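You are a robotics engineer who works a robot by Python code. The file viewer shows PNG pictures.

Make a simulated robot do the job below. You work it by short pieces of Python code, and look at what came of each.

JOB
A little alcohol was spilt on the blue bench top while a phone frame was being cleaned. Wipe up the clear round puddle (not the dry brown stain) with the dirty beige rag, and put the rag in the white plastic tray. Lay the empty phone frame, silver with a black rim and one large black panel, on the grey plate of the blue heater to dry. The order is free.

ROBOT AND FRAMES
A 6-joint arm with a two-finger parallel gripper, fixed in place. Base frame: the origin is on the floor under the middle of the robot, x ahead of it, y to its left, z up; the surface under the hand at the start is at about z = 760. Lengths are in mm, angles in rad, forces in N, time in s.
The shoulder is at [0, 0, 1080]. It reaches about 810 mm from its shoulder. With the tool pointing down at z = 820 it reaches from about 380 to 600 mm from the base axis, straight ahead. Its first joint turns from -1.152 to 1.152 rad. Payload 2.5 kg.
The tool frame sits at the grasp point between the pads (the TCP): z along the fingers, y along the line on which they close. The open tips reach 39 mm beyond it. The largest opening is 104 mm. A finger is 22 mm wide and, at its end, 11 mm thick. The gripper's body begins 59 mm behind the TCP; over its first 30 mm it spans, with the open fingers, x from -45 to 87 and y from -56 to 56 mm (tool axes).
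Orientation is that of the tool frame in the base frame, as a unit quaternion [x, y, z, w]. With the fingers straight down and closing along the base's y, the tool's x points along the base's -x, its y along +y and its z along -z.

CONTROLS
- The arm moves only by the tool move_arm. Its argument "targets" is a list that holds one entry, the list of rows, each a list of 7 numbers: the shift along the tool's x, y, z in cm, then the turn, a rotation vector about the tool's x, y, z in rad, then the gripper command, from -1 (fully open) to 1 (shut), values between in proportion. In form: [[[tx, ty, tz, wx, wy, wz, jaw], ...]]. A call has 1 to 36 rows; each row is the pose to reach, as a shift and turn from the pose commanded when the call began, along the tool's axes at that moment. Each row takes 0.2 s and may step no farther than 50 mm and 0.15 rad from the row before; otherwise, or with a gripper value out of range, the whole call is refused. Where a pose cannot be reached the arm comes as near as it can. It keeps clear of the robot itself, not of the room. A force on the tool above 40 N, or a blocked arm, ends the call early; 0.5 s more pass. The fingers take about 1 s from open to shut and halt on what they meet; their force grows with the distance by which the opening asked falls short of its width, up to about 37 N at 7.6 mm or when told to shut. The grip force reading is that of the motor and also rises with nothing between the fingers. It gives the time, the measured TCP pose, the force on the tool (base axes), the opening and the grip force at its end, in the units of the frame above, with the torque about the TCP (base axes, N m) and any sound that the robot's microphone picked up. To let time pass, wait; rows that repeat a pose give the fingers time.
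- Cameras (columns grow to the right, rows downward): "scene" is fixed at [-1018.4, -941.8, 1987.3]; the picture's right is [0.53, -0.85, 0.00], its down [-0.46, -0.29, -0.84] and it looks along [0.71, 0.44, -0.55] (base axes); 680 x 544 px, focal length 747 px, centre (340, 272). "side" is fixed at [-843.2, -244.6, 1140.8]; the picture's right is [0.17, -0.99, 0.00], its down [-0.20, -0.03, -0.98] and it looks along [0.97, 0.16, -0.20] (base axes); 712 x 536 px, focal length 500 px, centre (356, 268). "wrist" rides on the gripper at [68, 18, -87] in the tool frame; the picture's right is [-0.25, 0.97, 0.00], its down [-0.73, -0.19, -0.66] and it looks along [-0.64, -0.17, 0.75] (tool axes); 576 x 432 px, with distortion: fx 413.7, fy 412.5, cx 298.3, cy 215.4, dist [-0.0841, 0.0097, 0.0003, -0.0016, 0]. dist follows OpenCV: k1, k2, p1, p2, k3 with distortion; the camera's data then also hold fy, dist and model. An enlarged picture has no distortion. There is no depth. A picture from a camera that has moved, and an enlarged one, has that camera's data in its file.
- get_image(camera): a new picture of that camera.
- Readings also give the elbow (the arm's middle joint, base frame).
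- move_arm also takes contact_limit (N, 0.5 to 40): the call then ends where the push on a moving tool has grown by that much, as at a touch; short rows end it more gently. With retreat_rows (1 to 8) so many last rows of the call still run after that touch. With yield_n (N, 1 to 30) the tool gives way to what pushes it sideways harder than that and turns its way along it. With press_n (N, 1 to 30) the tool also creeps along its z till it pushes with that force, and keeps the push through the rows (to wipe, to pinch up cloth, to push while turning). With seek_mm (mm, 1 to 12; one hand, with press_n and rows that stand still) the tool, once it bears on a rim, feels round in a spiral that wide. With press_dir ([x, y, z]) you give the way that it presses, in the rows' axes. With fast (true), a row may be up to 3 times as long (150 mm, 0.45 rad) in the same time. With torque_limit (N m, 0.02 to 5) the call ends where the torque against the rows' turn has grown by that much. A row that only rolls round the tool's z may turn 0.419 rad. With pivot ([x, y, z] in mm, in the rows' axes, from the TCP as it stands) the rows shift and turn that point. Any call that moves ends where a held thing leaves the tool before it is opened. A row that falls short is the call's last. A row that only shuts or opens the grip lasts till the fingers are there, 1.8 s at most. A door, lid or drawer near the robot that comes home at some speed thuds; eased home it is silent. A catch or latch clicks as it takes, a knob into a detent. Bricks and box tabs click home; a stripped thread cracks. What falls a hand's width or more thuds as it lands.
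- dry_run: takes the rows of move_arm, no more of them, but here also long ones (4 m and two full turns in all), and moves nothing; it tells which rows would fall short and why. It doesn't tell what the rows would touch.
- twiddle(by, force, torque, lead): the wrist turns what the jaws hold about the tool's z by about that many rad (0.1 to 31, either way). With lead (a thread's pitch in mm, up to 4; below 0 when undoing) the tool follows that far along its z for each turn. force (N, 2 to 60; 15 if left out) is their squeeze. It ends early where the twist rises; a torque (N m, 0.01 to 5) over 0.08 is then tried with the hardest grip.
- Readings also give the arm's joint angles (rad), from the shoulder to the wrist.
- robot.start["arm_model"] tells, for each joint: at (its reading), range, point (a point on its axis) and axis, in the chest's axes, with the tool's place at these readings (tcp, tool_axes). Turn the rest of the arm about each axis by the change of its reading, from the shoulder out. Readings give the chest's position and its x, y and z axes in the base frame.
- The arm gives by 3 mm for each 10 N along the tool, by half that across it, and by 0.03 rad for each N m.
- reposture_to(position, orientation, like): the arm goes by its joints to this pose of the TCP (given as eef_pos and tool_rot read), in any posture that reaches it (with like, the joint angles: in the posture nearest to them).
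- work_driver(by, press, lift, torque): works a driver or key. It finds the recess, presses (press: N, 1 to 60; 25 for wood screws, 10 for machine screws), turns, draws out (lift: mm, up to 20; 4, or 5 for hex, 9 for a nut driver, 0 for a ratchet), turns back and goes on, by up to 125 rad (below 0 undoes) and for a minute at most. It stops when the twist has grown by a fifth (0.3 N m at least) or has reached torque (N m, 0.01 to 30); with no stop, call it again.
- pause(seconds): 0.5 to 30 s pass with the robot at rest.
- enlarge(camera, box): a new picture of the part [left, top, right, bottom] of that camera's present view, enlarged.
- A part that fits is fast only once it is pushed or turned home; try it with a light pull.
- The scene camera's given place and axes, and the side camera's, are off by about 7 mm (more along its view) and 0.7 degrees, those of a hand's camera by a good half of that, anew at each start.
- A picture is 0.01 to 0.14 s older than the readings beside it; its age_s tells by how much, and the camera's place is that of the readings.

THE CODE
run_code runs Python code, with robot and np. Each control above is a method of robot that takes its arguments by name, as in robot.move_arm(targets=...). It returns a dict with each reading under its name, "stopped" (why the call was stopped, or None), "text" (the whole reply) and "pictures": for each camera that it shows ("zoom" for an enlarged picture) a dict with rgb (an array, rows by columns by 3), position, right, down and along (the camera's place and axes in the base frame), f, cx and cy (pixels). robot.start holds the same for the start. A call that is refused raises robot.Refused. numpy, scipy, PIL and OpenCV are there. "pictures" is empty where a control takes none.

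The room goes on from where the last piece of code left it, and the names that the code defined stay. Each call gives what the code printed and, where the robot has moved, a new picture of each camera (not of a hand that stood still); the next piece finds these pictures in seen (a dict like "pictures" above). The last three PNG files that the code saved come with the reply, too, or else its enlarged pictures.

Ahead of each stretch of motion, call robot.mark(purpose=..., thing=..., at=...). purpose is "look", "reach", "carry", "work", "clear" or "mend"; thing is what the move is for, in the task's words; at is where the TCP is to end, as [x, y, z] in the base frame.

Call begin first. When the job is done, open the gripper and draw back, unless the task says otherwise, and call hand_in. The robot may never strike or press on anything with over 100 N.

Request:
begin()

```text
The code runs in /workdir/runs/start0.
time: 0.0
eef_pos: [271.0, -201.3, 1005.4]
tool_rot: [0.0, 1.0, -0.001, 0.001]
contact_force: [-0.3, 1.0, -0.1]
moment: [-0.01, -0.02, -0.02]
grip_width: 104.0
finger_force: 0.1
joint angles: [0.641, 0.312, 0.0, 2.046, -0.241, 0.911, -0.88]
elbow: [102.0, -74.4, 1385.9]
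chest position: [-1.0, 0.3, 1080.1]
chest axes: [[1.0, -0.0002, 0.0], [0.0002, 1.0, 0.0], [0.0, 0.0, 1.0]]
at 0 s; pictures: scene, wrist, side
```

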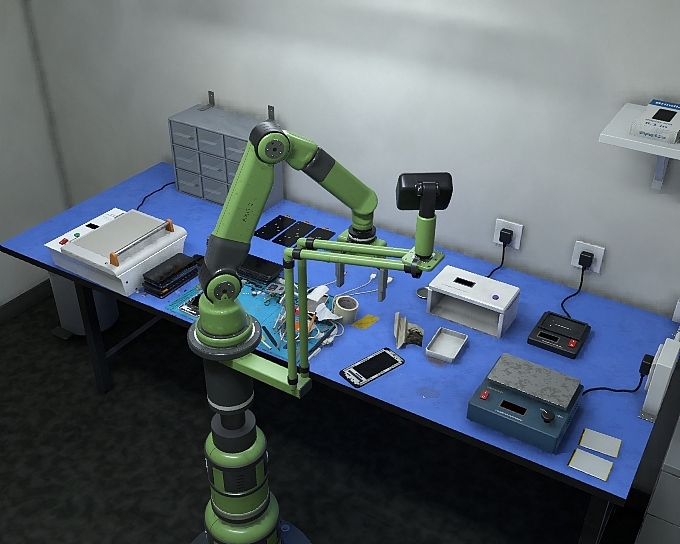

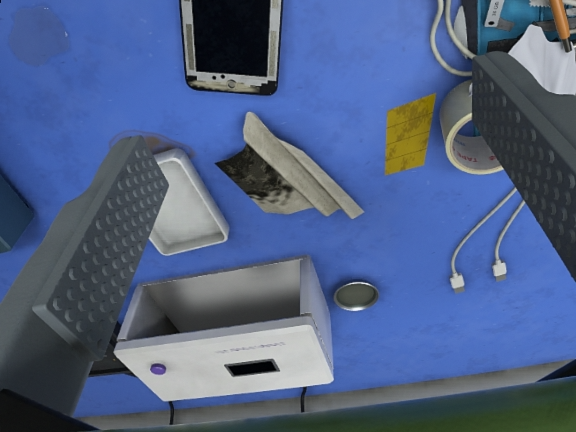

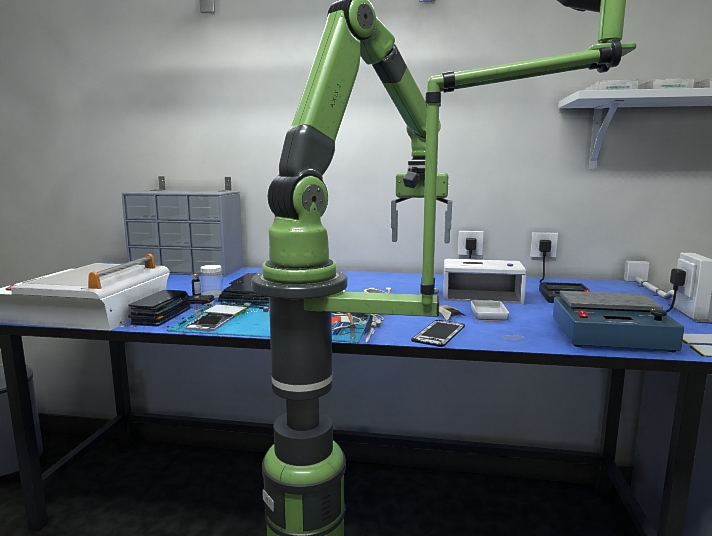

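```python
print(robot.start.keys())
print(robot.start['arm_model'])
for k,v in robot.start['pictures'].items():
    print(k,{a:b for a,b in v.items() if a!='rgb'})
z1=robot.enlarge(camera='scene',box=[320,280,490,416])
z2=robot.enlarge(camera='scene',box=[440,330,610,466])
z3=robot.enlarge(camera='side',box=[400,270,560,390])
```

```text
dict_keys(['stopped', 'text', 'time', 'eef_pos', 'tool_rot', 'contact_force', 'moment', 'grip_width', 'finger_force', 'joint angles', 'elbow', 'chest position', 'chest axes', 'pictures', 'arm_model'])
{'at': [0.64001, 0.31241, 0.0, 2.04518, -0.24016, 0.91124, -0.87982], 'range': [[-1.11701, 1.11701], [-1.46608, 2.05949], [0.0, 0.0], [0.03491, 2.56563], [-2.86234, 2.86234], [-2.86234, 2.86234], [-3.00197, 3.00197]], 'point': [[0.0, 0.0, -115.0], [0.0, 0.0, 0.0], [24.4, -18.2, 94.2], [102.3, -76.1, 305.6], [166.7, -124.1, 263.7], [270.7, -201.5, 133.7], [270.8, -201.6, 69.7]], 'axis': [[0.0, 0.0, -1.0], [0.5971, 0.8021, 0.0], [0.0, 0.0, 0.0], [0.5971, 0.8021, 0.0], [0.5664, -0.4216, -0.7081], [0.6685, 0.5509, -0.4996], [0.0018, -0.0012, -1.0]], 'slides': [False, False, False, False, False, False, False], 'tcp': [271.1, -201.8, -74.8], 'tool_axes': [[-1.0, 0.0005, -0.0018], [0.0005, 1.0, -0.0012], [0.0018, -0.0012, -1.0]]}
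scene {'position': array([-1018.4,  -941.8,  1987.3]), 'right': array([ 0.5261, -0.8504,  0.    ]), 'down': array([-0.4635, -0.2868, -0.8384]), 'along': array([ 0.713 ,  0.4411, -0.5451]), 'f': 747.3, 'cx': 340.0, 'cy': 272.0, 'age_s': 0.103}
wrist {'position': array([ 203.1, -183.2, 1092.5]), 'right': array([0.2544, 0.9671, 0.001 ]), 'down': array([ 0.7279, -0.1921,  0.6582]), 'along': array([ 0.6367, -0.1667, -0.7529]), 'f': 413.7, 'cx': 298.3, 'cy': 215.4, 'fy': 412.5, 'dist': array([-0.0841,  0.0097,  0.0003, -0.0016,  0.    ]), 'model': 'radial', 'age_s': 0.03}
side {'position': array([-843.2, -244.6, 1140.8]), 'right': array([ 0.1659, -0.9861,  0.    ]), 'down': array([-0.1993, -0.0335, -0.9794]), 'along': array([ 0.9658,  0.1625, -0.2021]), 'f': 500.5, 'cx': 356.0, 'cy': 268.0, 'age_s': 0.094}
at 0 s; pictures: 002_zoom.png, 003_zoom.png, 004_zoom.png
```

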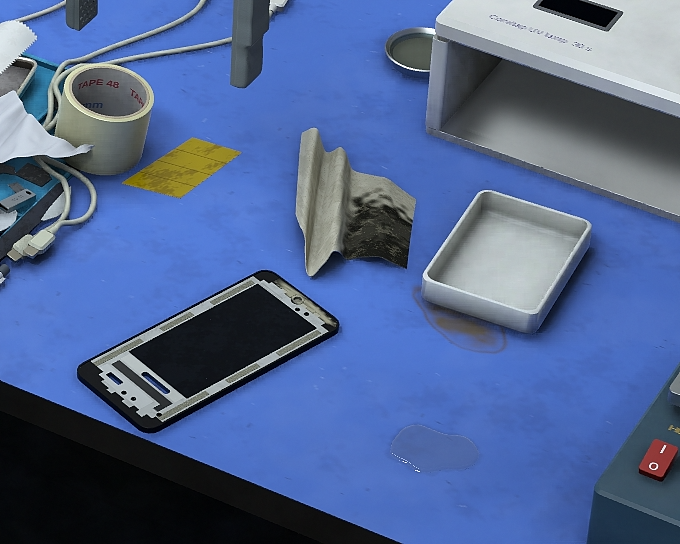

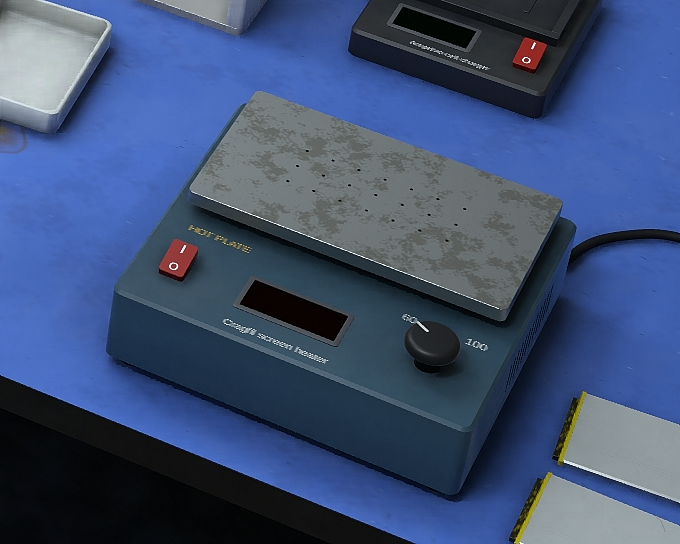

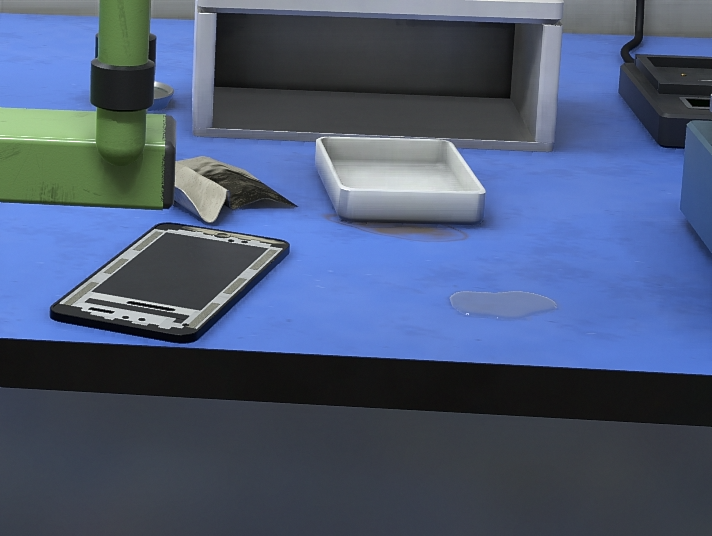

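```python
w1=robot.enlarge(camera='wrist',box=[196,95,380,233])
w2=robot.enlarge(camera='wrist',box=[0,0,300,225])
w3=robot.enlarge(camera='wrist',box=[90,120,282,264])
for w in (w1,w2,w3,z1,z2,z3):
    print({a:b for a,b in w['pictures']['zoom'].items() if a!='rgb'}, w['pictures']['zoom']['rgb'].shape)
```

```text
{'position': array([ 203.1, -183.2, 1092.5]), 'right': array([0.2544, 0.9671, 0.001 ]), 'down': array([ 0.7279, -0.1921,  0.6582]), 'along': array([ 0.6367, -0.1667, -0.7529]), 'f': 1280.2, 'cx': 319.8, 'cy': 379.3, 'age_s': 0.03} (435, 576, 3)
{'position': array([ 203.1, -183.2, 1092.5]), 'right': array([0.2544, 0.9671, 0.001 ]), 'down': array([ 0.7279, -0.1921,  0.6582]), 'along': array([ 0.6367, -0.1667, -0.7529]), 'f': 743.3, 'cx': 572.4, 'cy': 416.5, 'age_s': 0.03} (435, 576, 3)
{'position': array([ 203.1, -183.2, 1092.5]), 'right': array([0.2544, 0.9671, 0.001 ]), 'down': array([ 0.7279, -0.1921,  0.6582]), 'along': array([ 0.6367, -0.1667, -0.7529]), 'f': 1209.4, 'cx': 623.5, 'cy': 288.3, 'age_s': 0.03} (435, 576, 3)
{'position': array([-1018.4,  -941.8,  1987.3]), 'right': array([ 0.5261, -0.8504,  0.    ]), 'down': array([-0.4635, -0.2868, -0.8384]), 'along': array([ 0.713 ,  0.4411, -0.5451]), 'f': 2989.3, 'cx': 80.0, 'cy': -32.0, 'age_s': 0.103} (544, 680, 3)
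{'position': array([-1018.4,  -941.8,  1987.3]), 'right': array([ 0.5261, -0.8504,  0.    ]), 'down': array([-0.4635, -0.2868, -0.8384]), 'along': array([ 0.713 ,  0.4411, -0.5451]), 'f': 2989.3, 'cx': -400.0, 'cy': -232.0, 'age_s': 0.103} (544, 680, 3)
{'position': array([-843.2, -244.6, 1140.8]), 'right': array([ 0.1659, -0.9861,  0.    ]), 'down': array([-0.1993, -0.0335, -0.9794]), 'along': array([ 0.9658,  0.1625, -0.2021]), 'f': 2227.3, 'cx': -195.8, 'cy': -7.9, 'age_s': 0.094} (536, 712, 3)
at 0 s; pictures: 005_zoom.png, 006_zoom.png, 007_zoom.png
```

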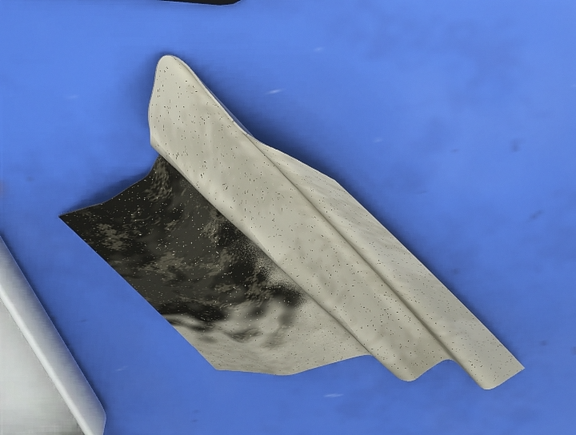

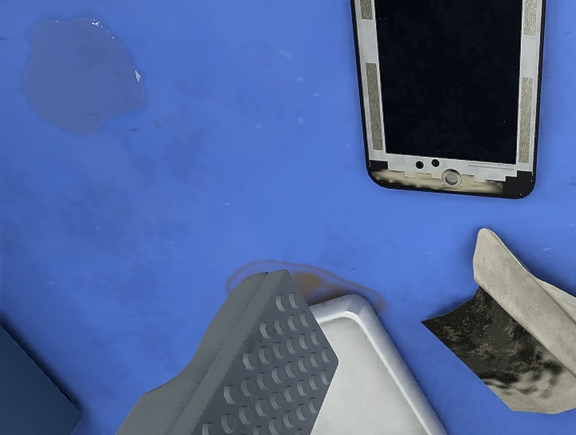

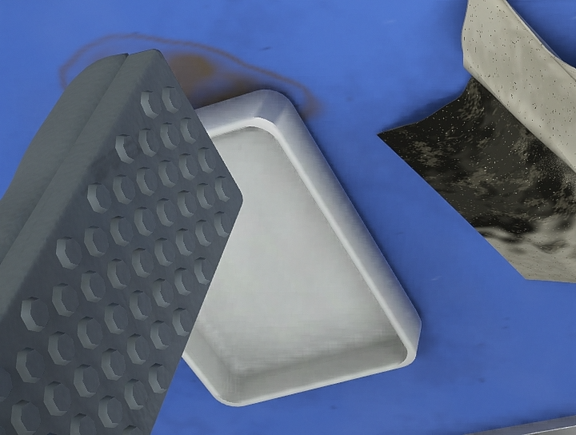

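```python
import cv2
from scipy.spatial.transform import Rotation as Rot
from PIL import Image
np.set_printoptions(precision=1,suppress=True)
def Z(r): return r['pictures']['zoom']
def ray(c,u,v):
    if 'dist' in c and c.get('dist') is not None:
        K=np.array([[c['f'],0,c['cx']],[0,c.get('fy',c['f']),c['cy']],[0,0,1]])
        x,y=cv2.undistortPoints(np.array([[[u,v]]],float),K,np.array(c['dist']))[0,0]
    else:
        x=(u-c['cx'])/c['f'];y=(v-c['cy'])/c['f']
    d=np.array(c['right'])*x+np.array(c['down'])*y+np.array(c['along'])
    return np.array(c['position'],float),d/np.linalg.norm(d)
def onz(c,u,v,z=760):
    o,d=ray(c,u,v);return o+d*(z-o[2])/d[2]
def tri(*obs):
    A=np.zeros((3,3));b=np.zeros(3);R=[]
    for c,u,v in obs:
        o,d=ray(c,u,v);M=np.eye(3)-np.outer(d,d);A+=M;b+=M@o;R.append((o,M))
    p=np.linalg.solve(A,b)
    return p,np.array([np.linalg.norm(M@(p-o)) for o,M in R])
def proj(c,p):
    q=np.array(p,float)-c['position'];x=q@c['right']/(q@c['along']);y=q@c['down']/(q@c['along'])
    if c.get('dist') is not None:
        k1,k2,p1,p2,k3=c['dist'];r2=x*x+y*y;s=1+k1*r2+k2*r2*r2
        x,y=x*s+2*p1*x*y+p2*(r2+2*x*x),y*s+p1*(r2+2*y*y)+2*p2*x*y
    return np.array([c['cx']+c['f']*x,c['cy']+c.get('fy',c['f'])*y])
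S1,S2,D1,W1,W2,W3=[Z(r) for r in (z1,z2,z3,w1,w2,w3)]
print('rag left corner',tri((S1,407,268),(W1,59,216),(D1,297,206)),onz(S1,407,268),onz(W1,59,216),onz(D1,297,206))
print('rag near tip',tri((S1,312,276),(W1,168,56),(D1,210,221)))
print('puddle',tri((S1,434,448),(W2,83,76),(D1,502,304)),onz(S1,434,448),onz(W2,83,76),onz(D1,502,304))
print('phone scene',[onz(S1,*p,766) for p in [(74,368),(265,267),(344,324),(150,434)]])
print('phone side',[onz(D1,*p,766) for p in [(46,309),(159,222),(293,241),(192,337)]])
print('phone wrist',[onz(W2,*p,766) for p in [(368,187),(533,197),(351,0),(546,0)]])
a=robot.enlarge(camera='scene',box=[380,300,480,380])
b=robot.enlarge(camera='scene',box=[325,330,425,410])
c=robot.enlarge(camera='side',box=[545,270,695,383])
S3,S4,D2=Z(a),Z(b),Z(c)
```

```text
rag left corner (array([ 394.8, -318.2,  764.3]), array([4.2, 2.4, 3.5])) [ 393.8 -319.   760. ] [ 398.5 -317.9  760. ] [ 421.2 -320.3  760. ]
rag near tip (array([ 353.1, -269.2,  765.5]), array([4.3, 3.1, 3.9]))
puddle (array([ 245.7, -409.9,  763.9]), array([2.4, 3.2, 3.7])) [ 247.1 -410.3  760. ] [ 245.9 -408.7  760. ] [ 267.9 -414.2  760. ]
phone scene [array([ 189.2, -190.3,  766. ]), array([ 339.3, -243.2,  766. ]), array([ 315.2, -313.4,  766. ]), array([ 161.8, -261.4,  766. ])]
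phone side [array([ 205.6, -189. ,  766. ]), array([ 357.9, -242.2,  766. ]), array([ 335.7, -314. ,  766. ]), array([ 177.9, -259.8,  766. ])]
phone wrist [array([ 319.9, -310.6,  766. ]), array([ 343.8, -238.8,  766. ]), array([ 247.6, -284.2,  766. ]), array([ 267.1, -210.4,  766. ])]
at 0 s; pictures: 008_zoom.png, 009_zoom.png, 010_zoom.png
```

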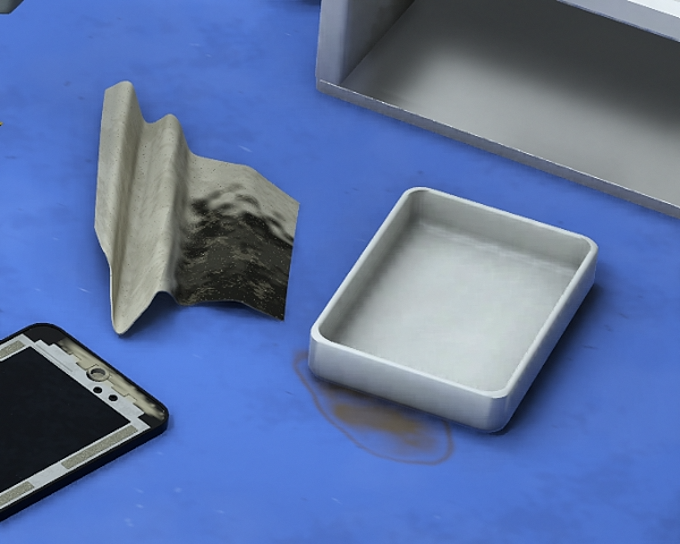

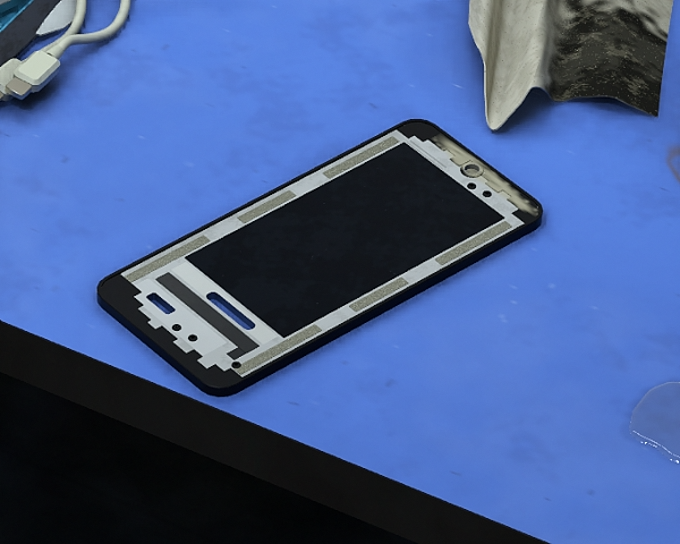

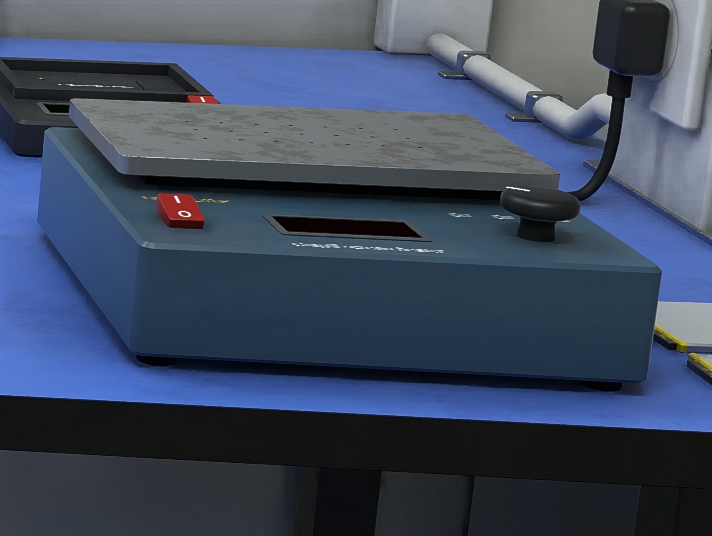

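```python
from scipy.optimize import least_squares
pts={
'ragL':[('s',S3,284,320),('w',W1,59,216),('d',D1,297,206)],
'puddle':[('s',S1,434,448),('w',W2,83,76),('d',D1,502,304)],
'phcam':[('s',S4,473,170),('w',W2,451,178),('d',D1,224,235)],
'phdot1':[('s',S4,471,186),('w',W2,435,163)],
'phdot2':[('s',S4,487,194),('w',W2,419,165)],
'phdot3':[('s',S4,176,327),('d',D1,126,317)],
'phdot4':[('s',S4,192,338),('d',D1,141,319)],
'plBL':[('s',S2,256,90),('d',D2,68,99)],
'plBR':[('s',S2,565,201),('d',D2,468,114)],
'plFR':[('s',S2,506,312),('d',D2,561,174)],
'plFL':[('s',S2,187,191),('d',D2,124,158)],
'htFL':[('s',S2,114,289),('d',D2,141,244)],
'htFR':[('s',S2,470,431),('d',D2,661,269)],
'trFL':[('s',S3,311,333),('d',D1,340,189),('w',W3,268,119)],
'trBL':[('s',S3,414,187),('d',D1,317,138),('w',W3,413,361)],
'trBR':[('s',S3,597,242),('d',D1,449,140),('w',W3,227,404)],
'trFR':[('s',S3,502,398),('d',D1,485,192)],
'ragR':[('s',S3,104,89),('w',W1,524,368)],
'ragBL':[('s',S3,299,203),('w',W1,217,369)],
'ragB2':[('s',S3,248,165),('w',W1,285,375)],
'rid1far':[('s',S3,126,82),('w',W1,487,389)],
'rid2far':[('s',S3,171,114),('w',W1,408,380)],
'val12far':[('s',S3,150,123),('w',W1,446,360)],
'val23far':[('s',S3,193,154),('w',W1,367,355)],
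'rid2near':[('s',S3,163,291),('w',W1,153,148)],
'ragtip':[('s',S3,120,334),('w',W1,167,55),('d',D1,210,222)],
}
names=list(pts)
def adj(c,p):
    R=Rot.from_rotvec(p[3:]).as_matrix();d=dict(c)
    d['position']=c['position']+p[:3]
    for k in('right','down','along'): d[k]=R@c[k]
    return d
X0=np.array([tri(*[o[1:] for o in pts[n]])[0] for n in names])
def res(x):
    P={'s':x[:6],'d':x[6:12],'w':x[12:18]};X=x[18:].reshape(-1,3);r=[]
    for n,p in zip(names,X):
        for k,c,u,v in pts[n]:
            o,d=ray(adj(c,P[k]),u,v);e=(p-o)-d*(d@(p-o));r+=list(e/0.7)
    for k,s in(('s',1),('d',1),('w',.55)):
        r+=list(P[k][:3]/(5*s))+list(P[k][3:]/(0.008*s))
    r.append((X[names.index('puddle')][2]-760.5)/2)
    zz=[X[names.index(n)][2] for n in('plBL','plBR','plFR','plFL')]
    r+=list((np.array(zz)-np.mean(zz))/0.5)
    zz=[X[names.index(n)][2] for n in('phdot1','phdot2','phdot3','phdot4')]
    r+=list((np.array(zz)-np.mean(zz))/0.5)
    return np.array(r)
sol=least_squares(res,np.r_[np.zeros(18),X0.ravel()],loss='soft_l1',x_scale=np.r_[[1,1,1,.002,.002,.002]*3,np.ones(X0.size)])
x=sol.x;PP={'s':x[:6],'d':x[6:12],'w':x[12:18]}
for k in PP: print(k,PP[k][:3],np.degrees(PP[k][3:]).round(2).tolist())
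XX=dict(zip(names,x[18:].reshape(-1,3)))
for n in names: print(n,XX[n],tri(*[(adj(c,PP[k]),u,v) for k,c,u,v in pts[n]])[1])
```

```text
s [-2.1  0.6 -0.6] [0.01, -0.18, 0.13]
d [-1.2  3.7 -0.4] [0.31, 0.14, -0.07]
w [ 1.  -1.2 -4.6] [-0.13, 0.22, 0.49]
ragL [ 394.4 -314.8  763.6] [0.1 0.1 0.2]
puddle [ 247.3 -406.5  762.5] [0.9 0.9 0.6]
phcam [ 324.  -272.1  767.1] [0.2 0.5 0.5]
phdot1 [ 315.6 -276.   767. ] [0.1 0.1]
phdot2 [ 314.7 -283.2  767. ] [0.1 0.1]
phdot3 [ 188.2 -223.6  767.1] [0.2 0.2]
phdot4 [ 186.4 -231.1  767. ] [0.1 0.1]
plBL [ 397.7 -531.4  836. ] [0. 0.]
plBR [ 396.8 -720.8  835.8] [0.1 0.1]
plFR [ 287.7 -720.6  835.8] [0.2 0.2]
plFL [ 288.1 -532.2  835.9] [0.6 0.6]
htFL [ 208.4 -522.5  818.3] [0.4 0.4]
htFR [ 207.5 -729.6  817.6] [0. 0.]
trFL [ 370.7 -336.6  782.1] [0.5 0.7 0.5]
trBL [ 475.4 -330.   782.1] [0.5 0.6 0.9]
trBR [ 480.4 -405.4  782.1] [0.3 0.9 0.6]
trFR [ 374.2 -413.7  782.4] [0. 0.]
ragR [ 485.2 -187.3  767.8] [0.1 0.1]
ragBL [ 464.3 -286.6  763.4] [0.1 0.1]
ragB2 [ 465.  -263.   772.4] [0.1 0.1]
rid1far [ 480.3 -199.8  779.6] [0.3 0.3]
rid2far [ 472.8 -224.1  777.3] [0.1 0.1]
val12far [ 478.9 -211.9  764.1] [0.3 0.3]
val23far [ 469.7 -236.5  764.4] [0.1 0.1]
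rid2near [ 370.7 -274.9  777.5] [0.8 0.8]
ragtip [ 351.7 -265.9  765.2] [0.5 0.3 0.4]
at 0 s; pictures: none, as the robot has not moved
```

```python
sc=adj(robot.start['pictures']['scene'],PP['s']);sd=adj(robot.start['pictures']['side'],PP['d'])
print('post base',tri((sc,298,380),(sd,428,300)),'post top',tri((sc,295,252),(sd,434,82)),'head',tri((sc,424,258),(sd,610,48)))
S4a=adj(S4,PP['s']);W2a=adj(W2,PP['w']);D1a=adj(D1,PP['d']);S1a=adj(S1,PP['s']);S3a=adj(S3,PP['s']);W1a=adj(W1,PP['w']);S2a=adj(S2,PP['s'])
def ortho(c,x0,x1,y0,y1,z,s=3,grid=20):
    # picture: up = +x, left = +y
    xs=np.arange(x1,x0,-1/s);ys=np.arange(y1,y0,-1/s)
    X,Y=np.meshgrid(xs,ys,indexing='ij');P=np.stack([X,Y,np.full_like(X,z)],-1)
    uv=proj(c,P)
    im=cv2.remap(np.ascontiguousarray(c['rgb']),uv[0].astype('f4'),uv[1].astype('f4'),cv2.INTER_LINEAR)
    if grid:
        ov=im.copy()
        for gx in range(int(np.ceil(x0/grid))*grid,int(x1),grid):
            r=int((x1-gx)*s);cv2.line(ov,(0,r),(im.shape[1],r),(255,255,0),1);cv2.putText(im,str(gx),(0,r-2),0,.35,(255,255,255));cv2.putText(ov,str(gx),(0,r-2),0,.35,(255,255,255))
        for gy in range(int(np.ceil(y0/grid))*grid,int(y1),grid):
            r=int((y1-gy)*s);cv2.line(ov,(r,0),(r,im.shape[0]),(255,255,0),1);cv2.putText(im,str(gy),(r+1,10),0,.35,(255,255,255));cv2.putText(ov,str(gy),(r+1,10),0,.35,(255,255,255))
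        im=cv2.addWeighted(im,.75,ov,.25,0)
    return im
Image.fromarray(ortho(S4a,140,360,-340,-160,767,4)).save('o1.png')
Image.fromarray(ortho(W2a,140,420,-480,-160,765,3)).save('o2.png')
Image.fromarray(ortho(S1a,120,560,-560,-100,762,2)).save('o3.png')
```

```text
post base (array([ -30.7, -223.2,  919.8]), array([2.7, 2.7])) post top (array([ -43.2, -230.6, 1257. ]), array([5.2, 5.2])) head (array([  -6.2, -482.2, 1304.3]), array([1.7, 1.7]))
at 0 s; pictures: o1.png, o2.png, o3.png
```

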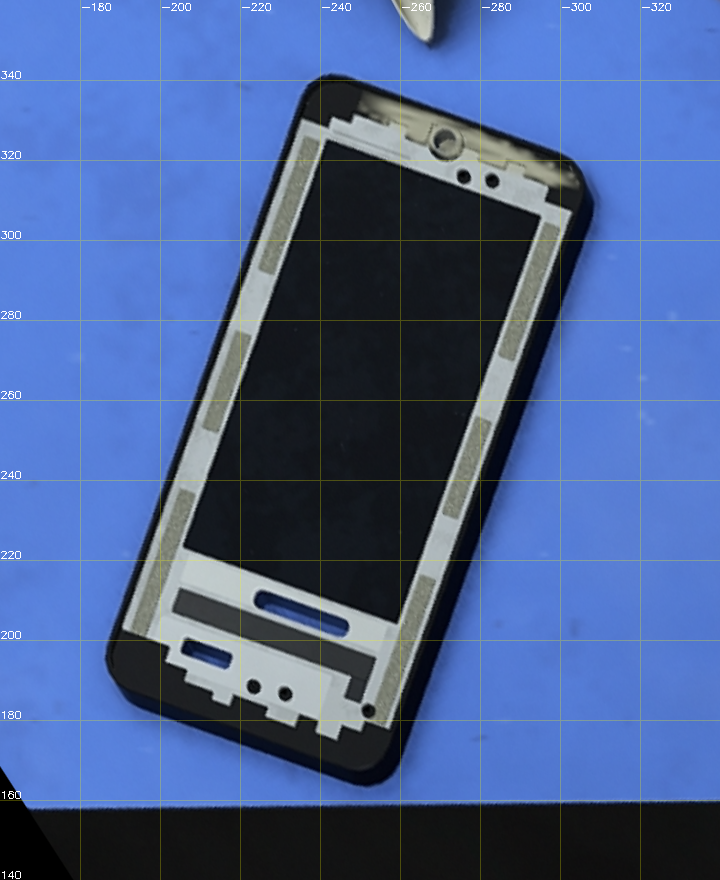

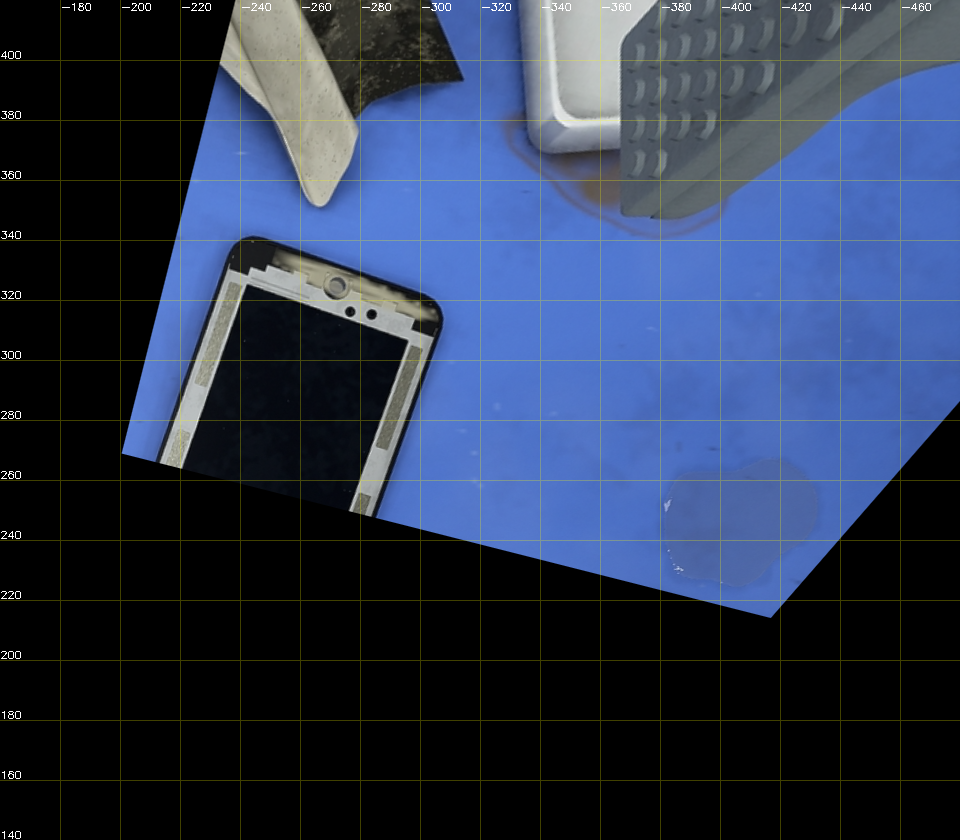

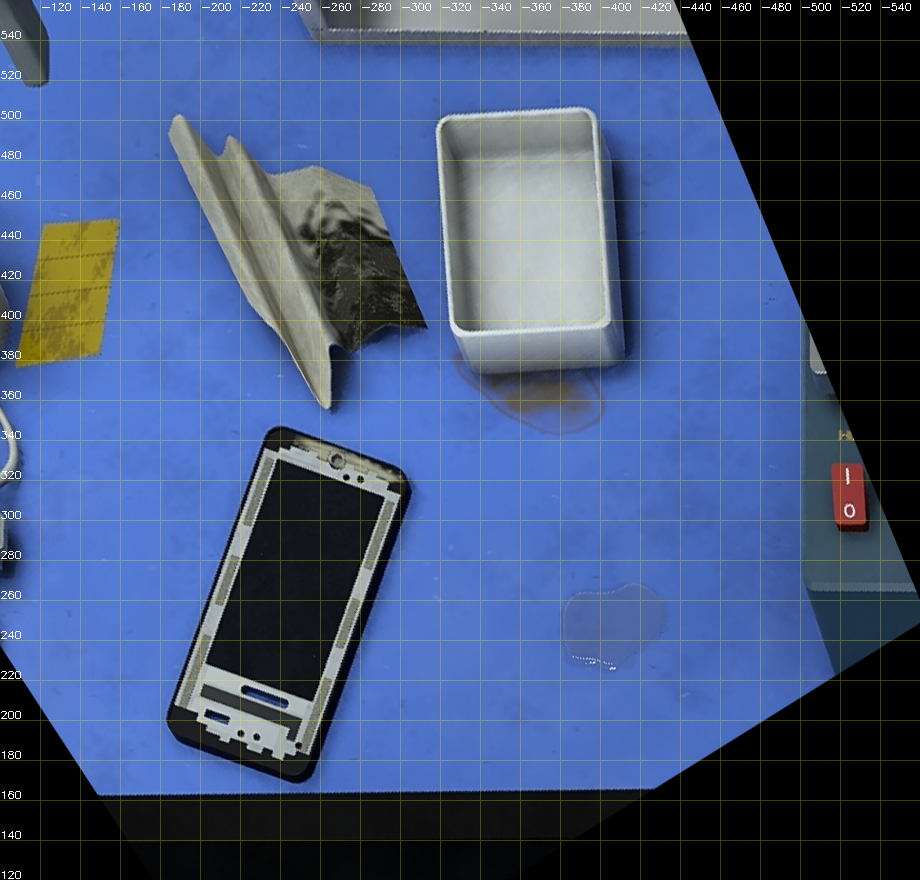

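```python
AM=robot.start['arm_model'];CH=np.array([0,0,1080.])
def fk(q):
    R=np.eye(3);t=np.zeros(3);P=[]
    for i in range(7):
        a=np.array(AM['axis'][i]);p=np.array(AM['point'][i]);P.append(R@p+t+CH)
        if np.linalg.norm(a)<.5: continue
        Ri=Rot.from_rotvec(a/np.linalg.norm(a)*(q[i]-AM['at'][i])).as_matrix()
        t=R@(p-Ri@p)+t;R=R@Ri
    return R@np.array(AM['tcp'])+t+CH,R@np.array(AM['tool_axes']).T,P
lo=np.array(AM['range'])[:,0]-1e-6;hi=np.array(AM['range'])[:,1]+1e-6
def ik(p,R,q0=None):
    q0=np.clip(AM['at'] if q0 is None else q0,lo+1e-7,hi-1e-7)
    def f(q):
        a,B,_=fk(q);return np.r_[a-p,200*Rot.from_matrix(R.T@B).as_rotvec()]
    s=least_squares(f,q0,bounds=(lo,hi));return s.x,np.linalg.norm(s.fun)
def ori(yaw,lean=0,side=0):
    # yaw: heading of the tool's -x ; lean: fingers point out along that heading
    return (Rot.from_euler('z',yaw,degrees=True)*Rot.from_euler('x',side,degrees=True)*Rot.from_euler('y',180-lean,degrees=True)).as_matrix()
cur={'p':np.array(robot.start['eef_pos'],float),'R':Rot.from_quat(robot.start['tool_rot']).as_matrix()}
def row(p,R,j):
    return list(cur['R'].T@(np.array(p,float)-cur['p'])/10)+list(Rot.from_matrix(cur['R'].T@R).as_rotvec())+[float(j)]
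def dry(poses):
    return robot.dry_run(targets=[[[float(a) for a in row(p,R,-1)] for p,R in poses]])['text']
def hd(y): return np.array([np.cos(np.radians(y)),np.sin(np.radians(y)),0])
PC=np.array([255,-247.2,761.5]);PL=np.array([342.5,-626,836.5])
np.set_printoptions(precision=2)
for lean in(15,20,25,30,35,40):
  for d in(0,20,35,50):
    corner=np.array([11,0,39.])
    Ra=ori(-19.5,lean);pa=PC-d*hd(-19.5)-Ra@corner
    Rb=ori(-90,lean);pb=PL-d*hd(-90)-Rb@corner
    qa,ea=ik(pa,Ra);qb,eb=ik(pb,Rb)
    print(lean,d,qa,round(ea,1),qb,round(eb,1))
```

```text
15 0 [ 0.84  0.87  0.    2.23 -0.51 -0.26  0.15] 0.0 [ 1.03  1.51 -0.    0.18 -0.49  1.26  0.22] 46.0
15 20 [ 0.88  0.86  0.    2.3  -0.42 -0.32  0.04] 0.0 [ 1.02  1.5  -0.    0.18 -0.52  1.32  0.22] 33.7
15 35 [ 0.9   0.86  0.    2.35 -0.36 -0.37 -0.02] 0.0 [ 1.    1.5   0.    0.19 -0.53  1.36  0.21] 24.6
15 50 [ 0.93  0.86  0.    2.4  -0.32 -0.42 -0.07] 0.0 [ 0.99  1.5   0.    0.18 -0.55  1.41  0.21] 15.7
20 0 [ 0.88  0.88  0.    2.3  -0.38 -0.44  0.06] 0.0 [ 1.02  1.51  0.    0.18 -0.54  1.22  0.27] 33.6
20 20 [ 0.91  0.88  0.    2.36 -0.33 -0.5   0.  ] 0.0 [ 1.    1.51 -0.    0.18 -0.56  1.28  0.27] 21.4
20 35 [ 0.95  0.88  0.    2.41 -0.3  -0.55 -0.04] 0.0 [ 0.99  1.5   0.    0.18 -0.58  1.33  0.27] 12.4
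20 50 [ 0.98  0.88  0.    2.45 -0.27 -0.6  -0.08] 0.0 [ 0.97  1.47  0.    0.26 -0.58  1.32  0.29] 3.9
25 0 [ 0.92  0.91  0.    2.35 -0.3  -0.63  0.03] 0.0 [ 1.    1.52 -0.    0.18 -0.59  1.18  0.33] 21.7
25 20 [ 0.96  0.91  0.    2.41 -0.28 -0.69 -0.01] 0.0 [ 0.98  1.51  0.    0.2  -0.61  1.23  0.33] 9.5
25 35 [ 0.99  0.91  0.    2.46 -0.26 -0.74 -0.05] 0.0 [ 0.97  1.44  0.    0.34 -0.61  1.18  0.39] 1.8
25 50 [ 1.03  0.92  0.    2.5  -0.24 -0.78 -0.08] 0.0 [ 0.95  1.34  0.    0.58 -0.6   1.04  0.5 ] 0.0
30 0 [ 0.96  0.94  0.    2.4  -0.25 -0.81  0.03] 0.0 [ 0.98  1.53  0.    0.2  -0.64  1.13  0.4 ] 10.1
30 20 [ 1.01  0.95  0.    2.46 -0.24 -0.87 -0.01] 0.0 [ 0.96  1.43  0.    0.4  -0.66  1.05  0.5 ] 0.6
30 35 [ 1.05  0.96  0.    2.5  -0.23 -0.92 -0.05] 0.0 [ 0.95  1.33  0.    0.63 -0.67  0.92  0.62] 0.0
30 50 [ 1.09  0.97  0.    2.54 -0.23 -0.96 -0.08] 0.0 [ 0.93  1.26  0.    0.79 -0.69  0.84  0.72] 0.0
35 0 [ 1.    0.99  0.    2.44 -0.22 -1.    0.03] 0.0 [ 0.96  1.46  0.    0.37 -0.71  0.98  0.57] 1.0
35 20 [ 1.06  1.01  0.    2.49 -0.21 -1.06 -0.01] 0.0 [ 0.94  1.33  0.    0.67 -0.76  0.82  0.76] 0.0
35 35 [ 1.1   1.02  0.    2.53 -0.21 -1.1  -0.05] 0.0 [ 0.93  1.26  0.    0.82 -0.8   0.75  0.87] 0.0
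35 50 [ 1.12  1.03  0.    2.56 -0.17 -1.14 -0.08] 5.4 [ 0.91  1.21  0.    0.93 -0.85  0.69  0.97] 0.0
40 0 [ 1.05  1.05  0.    2.46 -0.19 -1.18  0.04] 0.0 [ 0.95  1.37  0.    0.63 -0.86  0.76  0.86] 0.0
40 20 [ 1.11  1.07  0.    2.51 -0.2  -1.24 -0.01] 0.2 [ 0.93  1.28  0.    0.83 -0.95  0.68  1.03] 0.0
40 35 [ 1.12  1.08  0.    2.55 -0.15 -1.28 -0.04] 6.8 [ 0.91  1.23  0.    0.94 -1.02  0.64  1.15] 0.0
40 50 [ 1.12  1.09  0.    2.57 -0.13 -1.28 -0.06] 15.9 [ 0.89  1.19  0.    1.04 -1.09  0.61  1.26] 0.0
at 0 s; pictures: none, as the robot has not moved
```

```python
for lean,d in((25,40),(30,25),(30,35),(33,20),(35,10)):
    Ra=ori(-19.5,lean);pa=PC-d*hd(-19.5)-Ra@corner
    Rb=ori(-90,lean);pb=PL+[-4,3,0]-d*hd(-90)-Rb@corner
    up=np.array([0,0,1.])
    print(lean,d,pa,pb)
    print(dry([(pa+80*up+20*hd(-19.5),Ra),(pa+30*up,Ra),(pa,Ra),(pa+60*up+[20,-20,0],Ra),((pa+pb)/2+100*up,ori(-55,lean)),(pb+40*up,Rb),(pb,Rb)]))
```

```text
25 40 [ 211.16 -231.67  801.49] [ 338.5  -576.49  876.49]
would fall short: row 1, 2, 3, 4 (row 1: joint 6 at its end (1 is at the shoulder); short by 7.0 mm and 0.017 rad; another posture of the arm reaches the last pose)
30 25 [ 222.03 -235.53  800.77] [ 338.5  -588.03  875.77]
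would fall short: row 1, 2, 3, 4, 5, 6 (row 1: joint 6 at its end (1 is at the shoulder); short by 18.0 mm and 0.087 rad; another posture of the arm reaches the last pose)
30 35 [ 212.61 -232.19  800.77] [ 338.5  -578.03  875.77]
would fall short: row 1, 2, 3, 4, 5, 6, 7 (row 1: joint 6 at its end (1 is at the shoulder); short by 20.0 mm and 0.087 rad; another posture of the arm reaches the last pose)
33 20 [ 224.82 -236.51  800.2 ] [ 338.5  -590.98  875.2 ]
would fall short: row 1, 2, 3, 4, 5, 6 (row 1: joint 6 at its end (1 is at the shoulder); short by 24.0 mm and 0.122 rad; another posture of the arm reaches the last pose)
35 10 [ 232.98 -239.4   799.76] [ 338.5  -599.64  874.76]
would fall short: row 1, 2, 3, 4, 5, 6 (row 1: joint 6 at its end (1 is at the shoulder); short by 26.0 mm and 0.122 rad; another posture of the arm reaches the last pose)
at 0 s; pictures: scene, wrist, side
```

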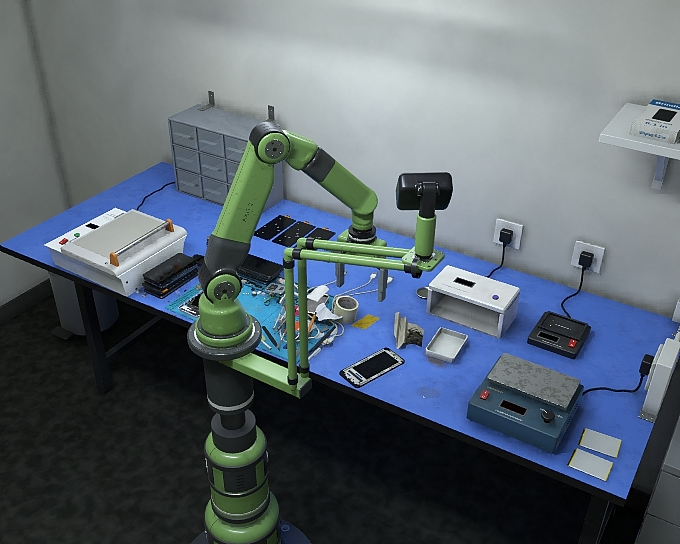

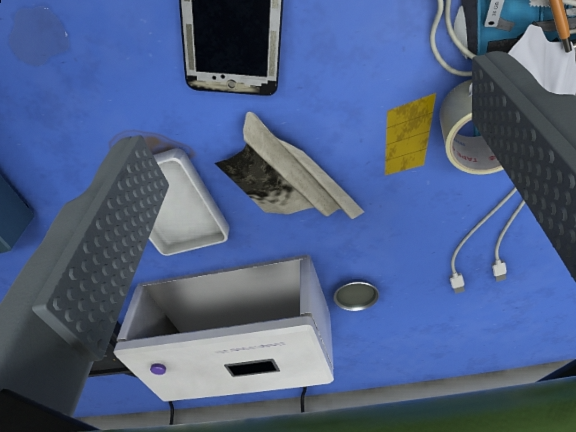

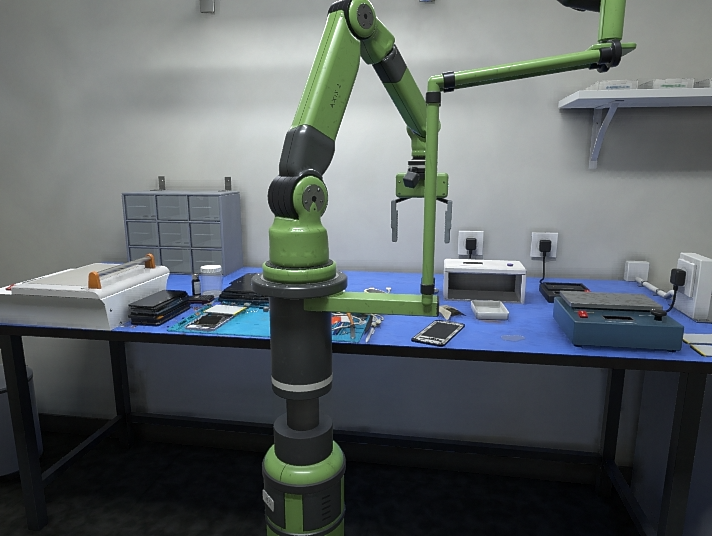

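```python
q0=np.array(AM['at'])
def jpath(qa,qb,n,ease=False):
    out=[]
    for i in range(1,n+1):
        s=i/n
        if ease: s=s*s*(3-2*s)
        p,R,_=fk(qa+(qb-qa)*s);out.append((p,Rot.from_matrix(R).as_matrix()))
    return out
for lean,d in((25,45),(30,25),(30,35),(33,20),(35,10)):
    Ra=ori(-19.5,lean);pa=PC-d*hd(-19.5)-Ra@corner
    Rb=ori(-90,lean);pb=PL+[-4,3,0]-d*hd(-90)-Rb@corner
    qpre,e1=ik(pa+50*up,Ra,[1,.9,0,2.4,-.24,-.8,0])
    qlift,e2=ik(pa+70*up+[15,-15,0],Ra,qpre)
    qover,e3=ik(pb+50*up+[-5,10,0],Rb,[.95,1.3,0,.6,-.67,.9,.6])
    print(lean,d,qpre,qlift,qover,e1,e2,e3)
    A=jpath(q0,qpre,12)+[(pa,Ra)]
    B=[(pa+70*up+[15,-15,0],Ra)]+jpath(qlift,qover,18)+[(pb+20*up,Rb),(pb,Rb)]
    print(dry(A));print(dry(A+B))
for p,R in A+B: print(p,R[:,2],(p+R@corner))
```

```text
25 45 [ 1.02  0.71  0.    2.53 -0.41 -0.6   0.02] [ 1.    0.64  0.    2.47 -0.6  -0.47  0.18] [ 0.96  1.18  0.    0.73 -0.6   1.04  0.49] 0.00010742284886865762 6.499415419589816e-05 0.00019979687957258932
every row is in reach
every row is in reach
30 25 [ 1.02  0.75  0.    2.53 -0.37 -0.74  0.05] [ 1.    0.67  0.    2.46 -0.51 -0.6   0.16] [ 0.96  1.19  0.    0.73 -0.66  0.95  0.58] 6.556029308141691e-05 0.00011795035809484759 0.0038204724160878114
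every row is in reach
every row is in reach
30 35 [ 1.05  0.75  0.    2.55 -0.36 -0.76  0.02] [ 1.02  0.67  0.    2.49 -0.5  -0.62  0.14] [ 0.95  1.15  0.    0.83 -0.67  0.9   0.64] 0.009795911620635023 0.00012375341550290052 0.0009095482512853655
every row is in reach
every row is in reach
33 20 [ 1.04  0.78  0.    2.54 -0.34 -0.84  0.05] [ 1.01  0.7   0.    2.48 -0.47 -0.7   0.15] [ 0.95  1.18  0.    0.8  -0.71  0.86  0.69] 0.00010522181826941178 0.00013048923625268012 0.00192623617470634
every row is in reach
every row is in reach
35 10 [ 1.03  0.8   0.    2.53 -0.32 -0.89  0.06] [ 1.01  0.71  0.    2.47 -0.44 -0.75  0.15] [ 0.95  1.2   0.    0.78 -0.75  0.84  0.72] 0.00011007989054446245 9.977645501336346e-05 0.0029020204069903177
every row is in reach
every row is in reach
[ 266.3  -220.03  983.8 ] [ 0.02 -0.05 -1.  ] [ 256.05 -221.81  944.63]
[ 261.28 -235.59  963.68] [ 0.04 -0.1  -0.99] [ 251.96 -238.9   924.38]
[ 256.3  -248.34  944.83] [ 0.07 -0.14 -0.99] [ 248.12 -252.94  905.41]
[ 251.52 -258.19  927.29] [ 0.1  -0.17 -0.98] [ 244.74 -263.84  887.74]
[ 247.11 -265.1   911.12] [ 0.14 -0.2  -0.97] [ 241.98 -271.53  871.45]
[ 243.2  -269.08  896.44] [ 0.19 -0.21 -0.96] [ 239.95 -276.01  856.65]
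[ 239.86 -270.19  883.39] [ 0.24 -0.22 -0.94] [ 238.75 -277.35  843.53]
[ 237.16 -268.57  872.17] [ 0.29 -0.23 -0.93] [ 238.41 -275.68  832.29]
[ 235.14 -264.4   862.97] [ 0.35 -0.23 -0.91] [ 238.96 -271.18  823.2 ]
[ 233.79 -257.93  856.02] [ 0.41 -0.22 -0.88] [ 240.38 -264.15  816.52]
[ 233.09 -249.48  851.55] [ 0.48 -0.21 -0.85] [ 242.61 -254.91  812.53]
[ 232.98 -239.4   849.76] [ 0.54 -0.19 -0.82] [ 245.57 -243.86  811.5 ]
[ 232.98 -239.4   799.76] [ 0.54 -0.19 -0.82] [ 245.57 -243.86  761.5 ]
[ 247.98 -254.4   869.76] [ 0.54 -0.19 -0.82] [ 260.57 -258.86  831.5 ]
[ 255.61 -279.94  862.59] [ 0.51 -0.22 -0.83] [ 267.1  -285.    824.07]
[ 263.05 -305.28  856.86] [ 0.48 -0.24 -0.84] [ 273.45 -310.96  818.11]
[ 270.25 -330.29  852.57] [ 0.45 -0.27 -0.85] [ 279.59 -336.6   813.64]
[ 277.19 -354.86  849.69] [ 0.42 -0.3  -0.86] [ 285.5  -361.8   810.64]
[ 283.83 -378.86  848.2 ] [ 0.39 -0.33 -0.86] [ 291.14 -386.42  809.07]
[ 290.13 -402.18  848.07] [ 0.36 -0.36 -0.86] [ 296.49 -410.35  808.9 ]
[ 296.07 -424.68  849.25] [ 0.33 -0.38 -0.86] [ 301.52 -433.45  810.07]
[ 301.62 -446.25  851.68] [ 0.3  -0.41 -0.86] [ 306.21 -455.6   812.52]
[ 306.76 -466.78  855.29] [ 0.26 -0.43 -0.86] [ 310.55 -476.68  816.18]
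[ 311.47 -486.16  860.  ] [ 0.23 -0.46 -0.86] [ 314.51 -496.58  820.96]
[ 315.74 -504.29  865.72] [ 0.2  -0.48 -0.85] [ 318.11 -515.2   826.76]
[ 319.56 -521.07  872.34] [ 0.17 -0.5  -0.85] [ 321.33 -532.43  833.49]
[ 322.94 -536.42  879.76] [ 0.14 -0.52 -0.84] [ 324.18 -548.21  841.01]
[ 325.87 -550.27  887.87] [ 0.11 -0.53 -0.84] [ 326.68 -562.44  849.23]
[ 328.37 -562.57  896.54] [ 0.08 -0.55 -0.83] [ 328.83 -575.08  858.  ]
[ 330.46 -573.25  905.66] [ 0.05 -0.56 -0.83] [ 330.66 -586.07  867.23]
[ 332.16 -582.28  915.11] [ 0.02 -0.57 -0.82] [ 332.21 -595.38  876.77]
[ 333.5  -589.64  924.76] [-0.   -0.57 -0.82] [ 333.5 -603.   886.5]
[ 338.5  -599.64  894.76] [ 0.   -0.57 -0.82] [ 338.5 -613.   856.5]
[ 338.5  -599.64  874.76] [ 0.   -0.57 -0.82] [ 338.5 -613.   836.5]
at 0 s; pictures: scene, wrist, side
```

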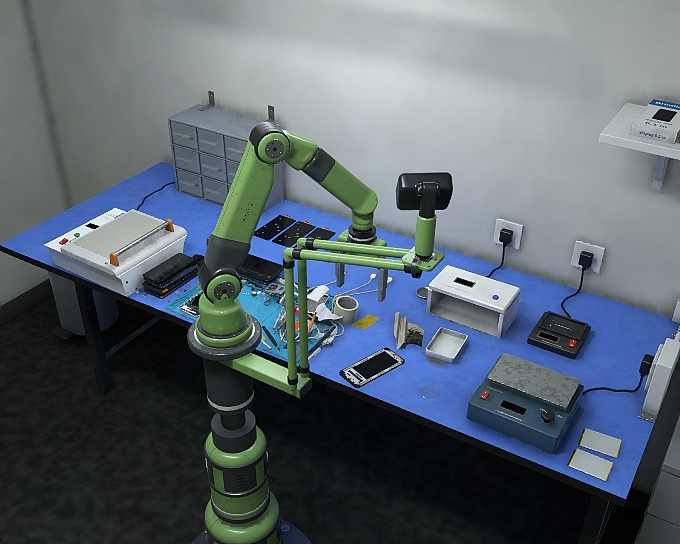

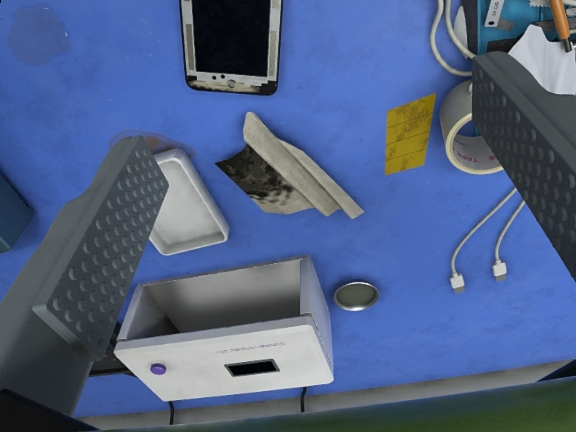

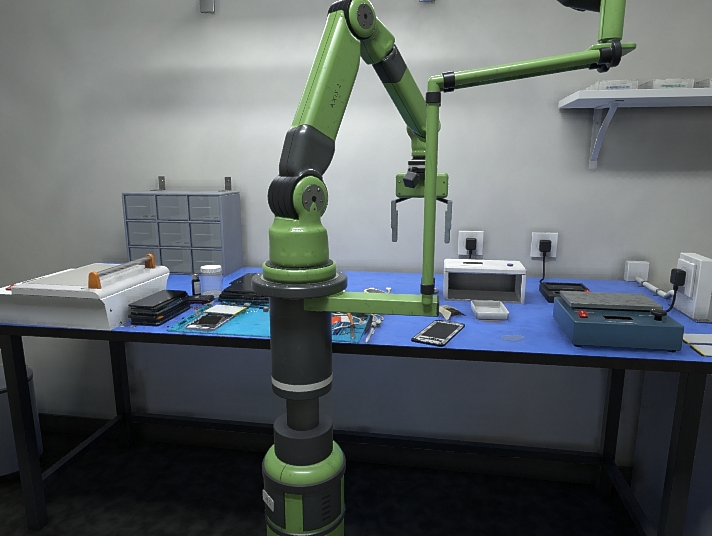

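```python
def jaw(w): return float(np.clip(1-2*w/104,-1,1))
last={}
def go(poses,show=True,**kw):
    rows=[[float(a) for a in row(p,R,j)] for p,R,j in poses]
    r=robot.move_arm(targets=[rows],**kw)
    mp=np.array(r['eef_pos'],float);mR=Rot.from_quat(r['tool_rot']).as_matrix()
    if r['stopped']: cur['p'],cur['R']=mp,mR
    else: cur['p'],cur['R']=np.array(poses[-1][0],float),poses[-1][1]
    last.update(r=r,p=mp,R=mR,q=np.array(r['joint angles']))
    if show:
        print(r['text']);print('err',mp-poses[-1][0],np.degrees(Rot.from_matrix(mR@poses[-1][1].T).as_rotvec()))
    return r
lean,d=30,27
Ra=ori(-19.5,lean);pa=PC-d*hd(-19.5)-Ra@corner
qpre,e=ik(pa+35*up,Ra,[1,.9,0,2.4,-.24,-.8,0])
A=jpath(q0,qpre,14,True);A[-1]=(pa+35*up,Ra)
t=dry(A);print(t, min((p+R@corner)[2] for p,R in A))
if 'every row' in t:
    robot.mark(purpose='reach',thing='empty phone frame',at=[float(v) for v in pa])
    r=go([(p,R,jaw(104-10*(i+1)/len(A))) for i,(p,R) in enumerate(A)])
```

```text
every row is in reach 796.5
time: 3.3
eef_pos: [221.2, -235.6, 836.8]
tool_rot: [0.165, 0.952, -0.044, 0.256]
contact_force: [0.2, -0.7, -0.1]
moment: [0.01, 0.04, -0.01]
grip_width: 94.8
finger_force: 0.0
joint angles: [1.025, 0.815, 0.0, 2.517, -0.319, -0.794, 0.017]
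elbow: [134.9, -224.7, 1285.1]
joints allow a turn about the tool's z of: [2.967, -2.967]
chest position: [-1.0, 0.3, 1080.1]
chest axes: [[1.0, 0.0, 0.0], [0.0, 1.0, 0.0], [0.0, 0.0, 1.0]]
err [ 1.05 -0.74  1.03] [ 0.01 -0.1  -0.15]
at 3 s; pictures: scene, wrist, side
```

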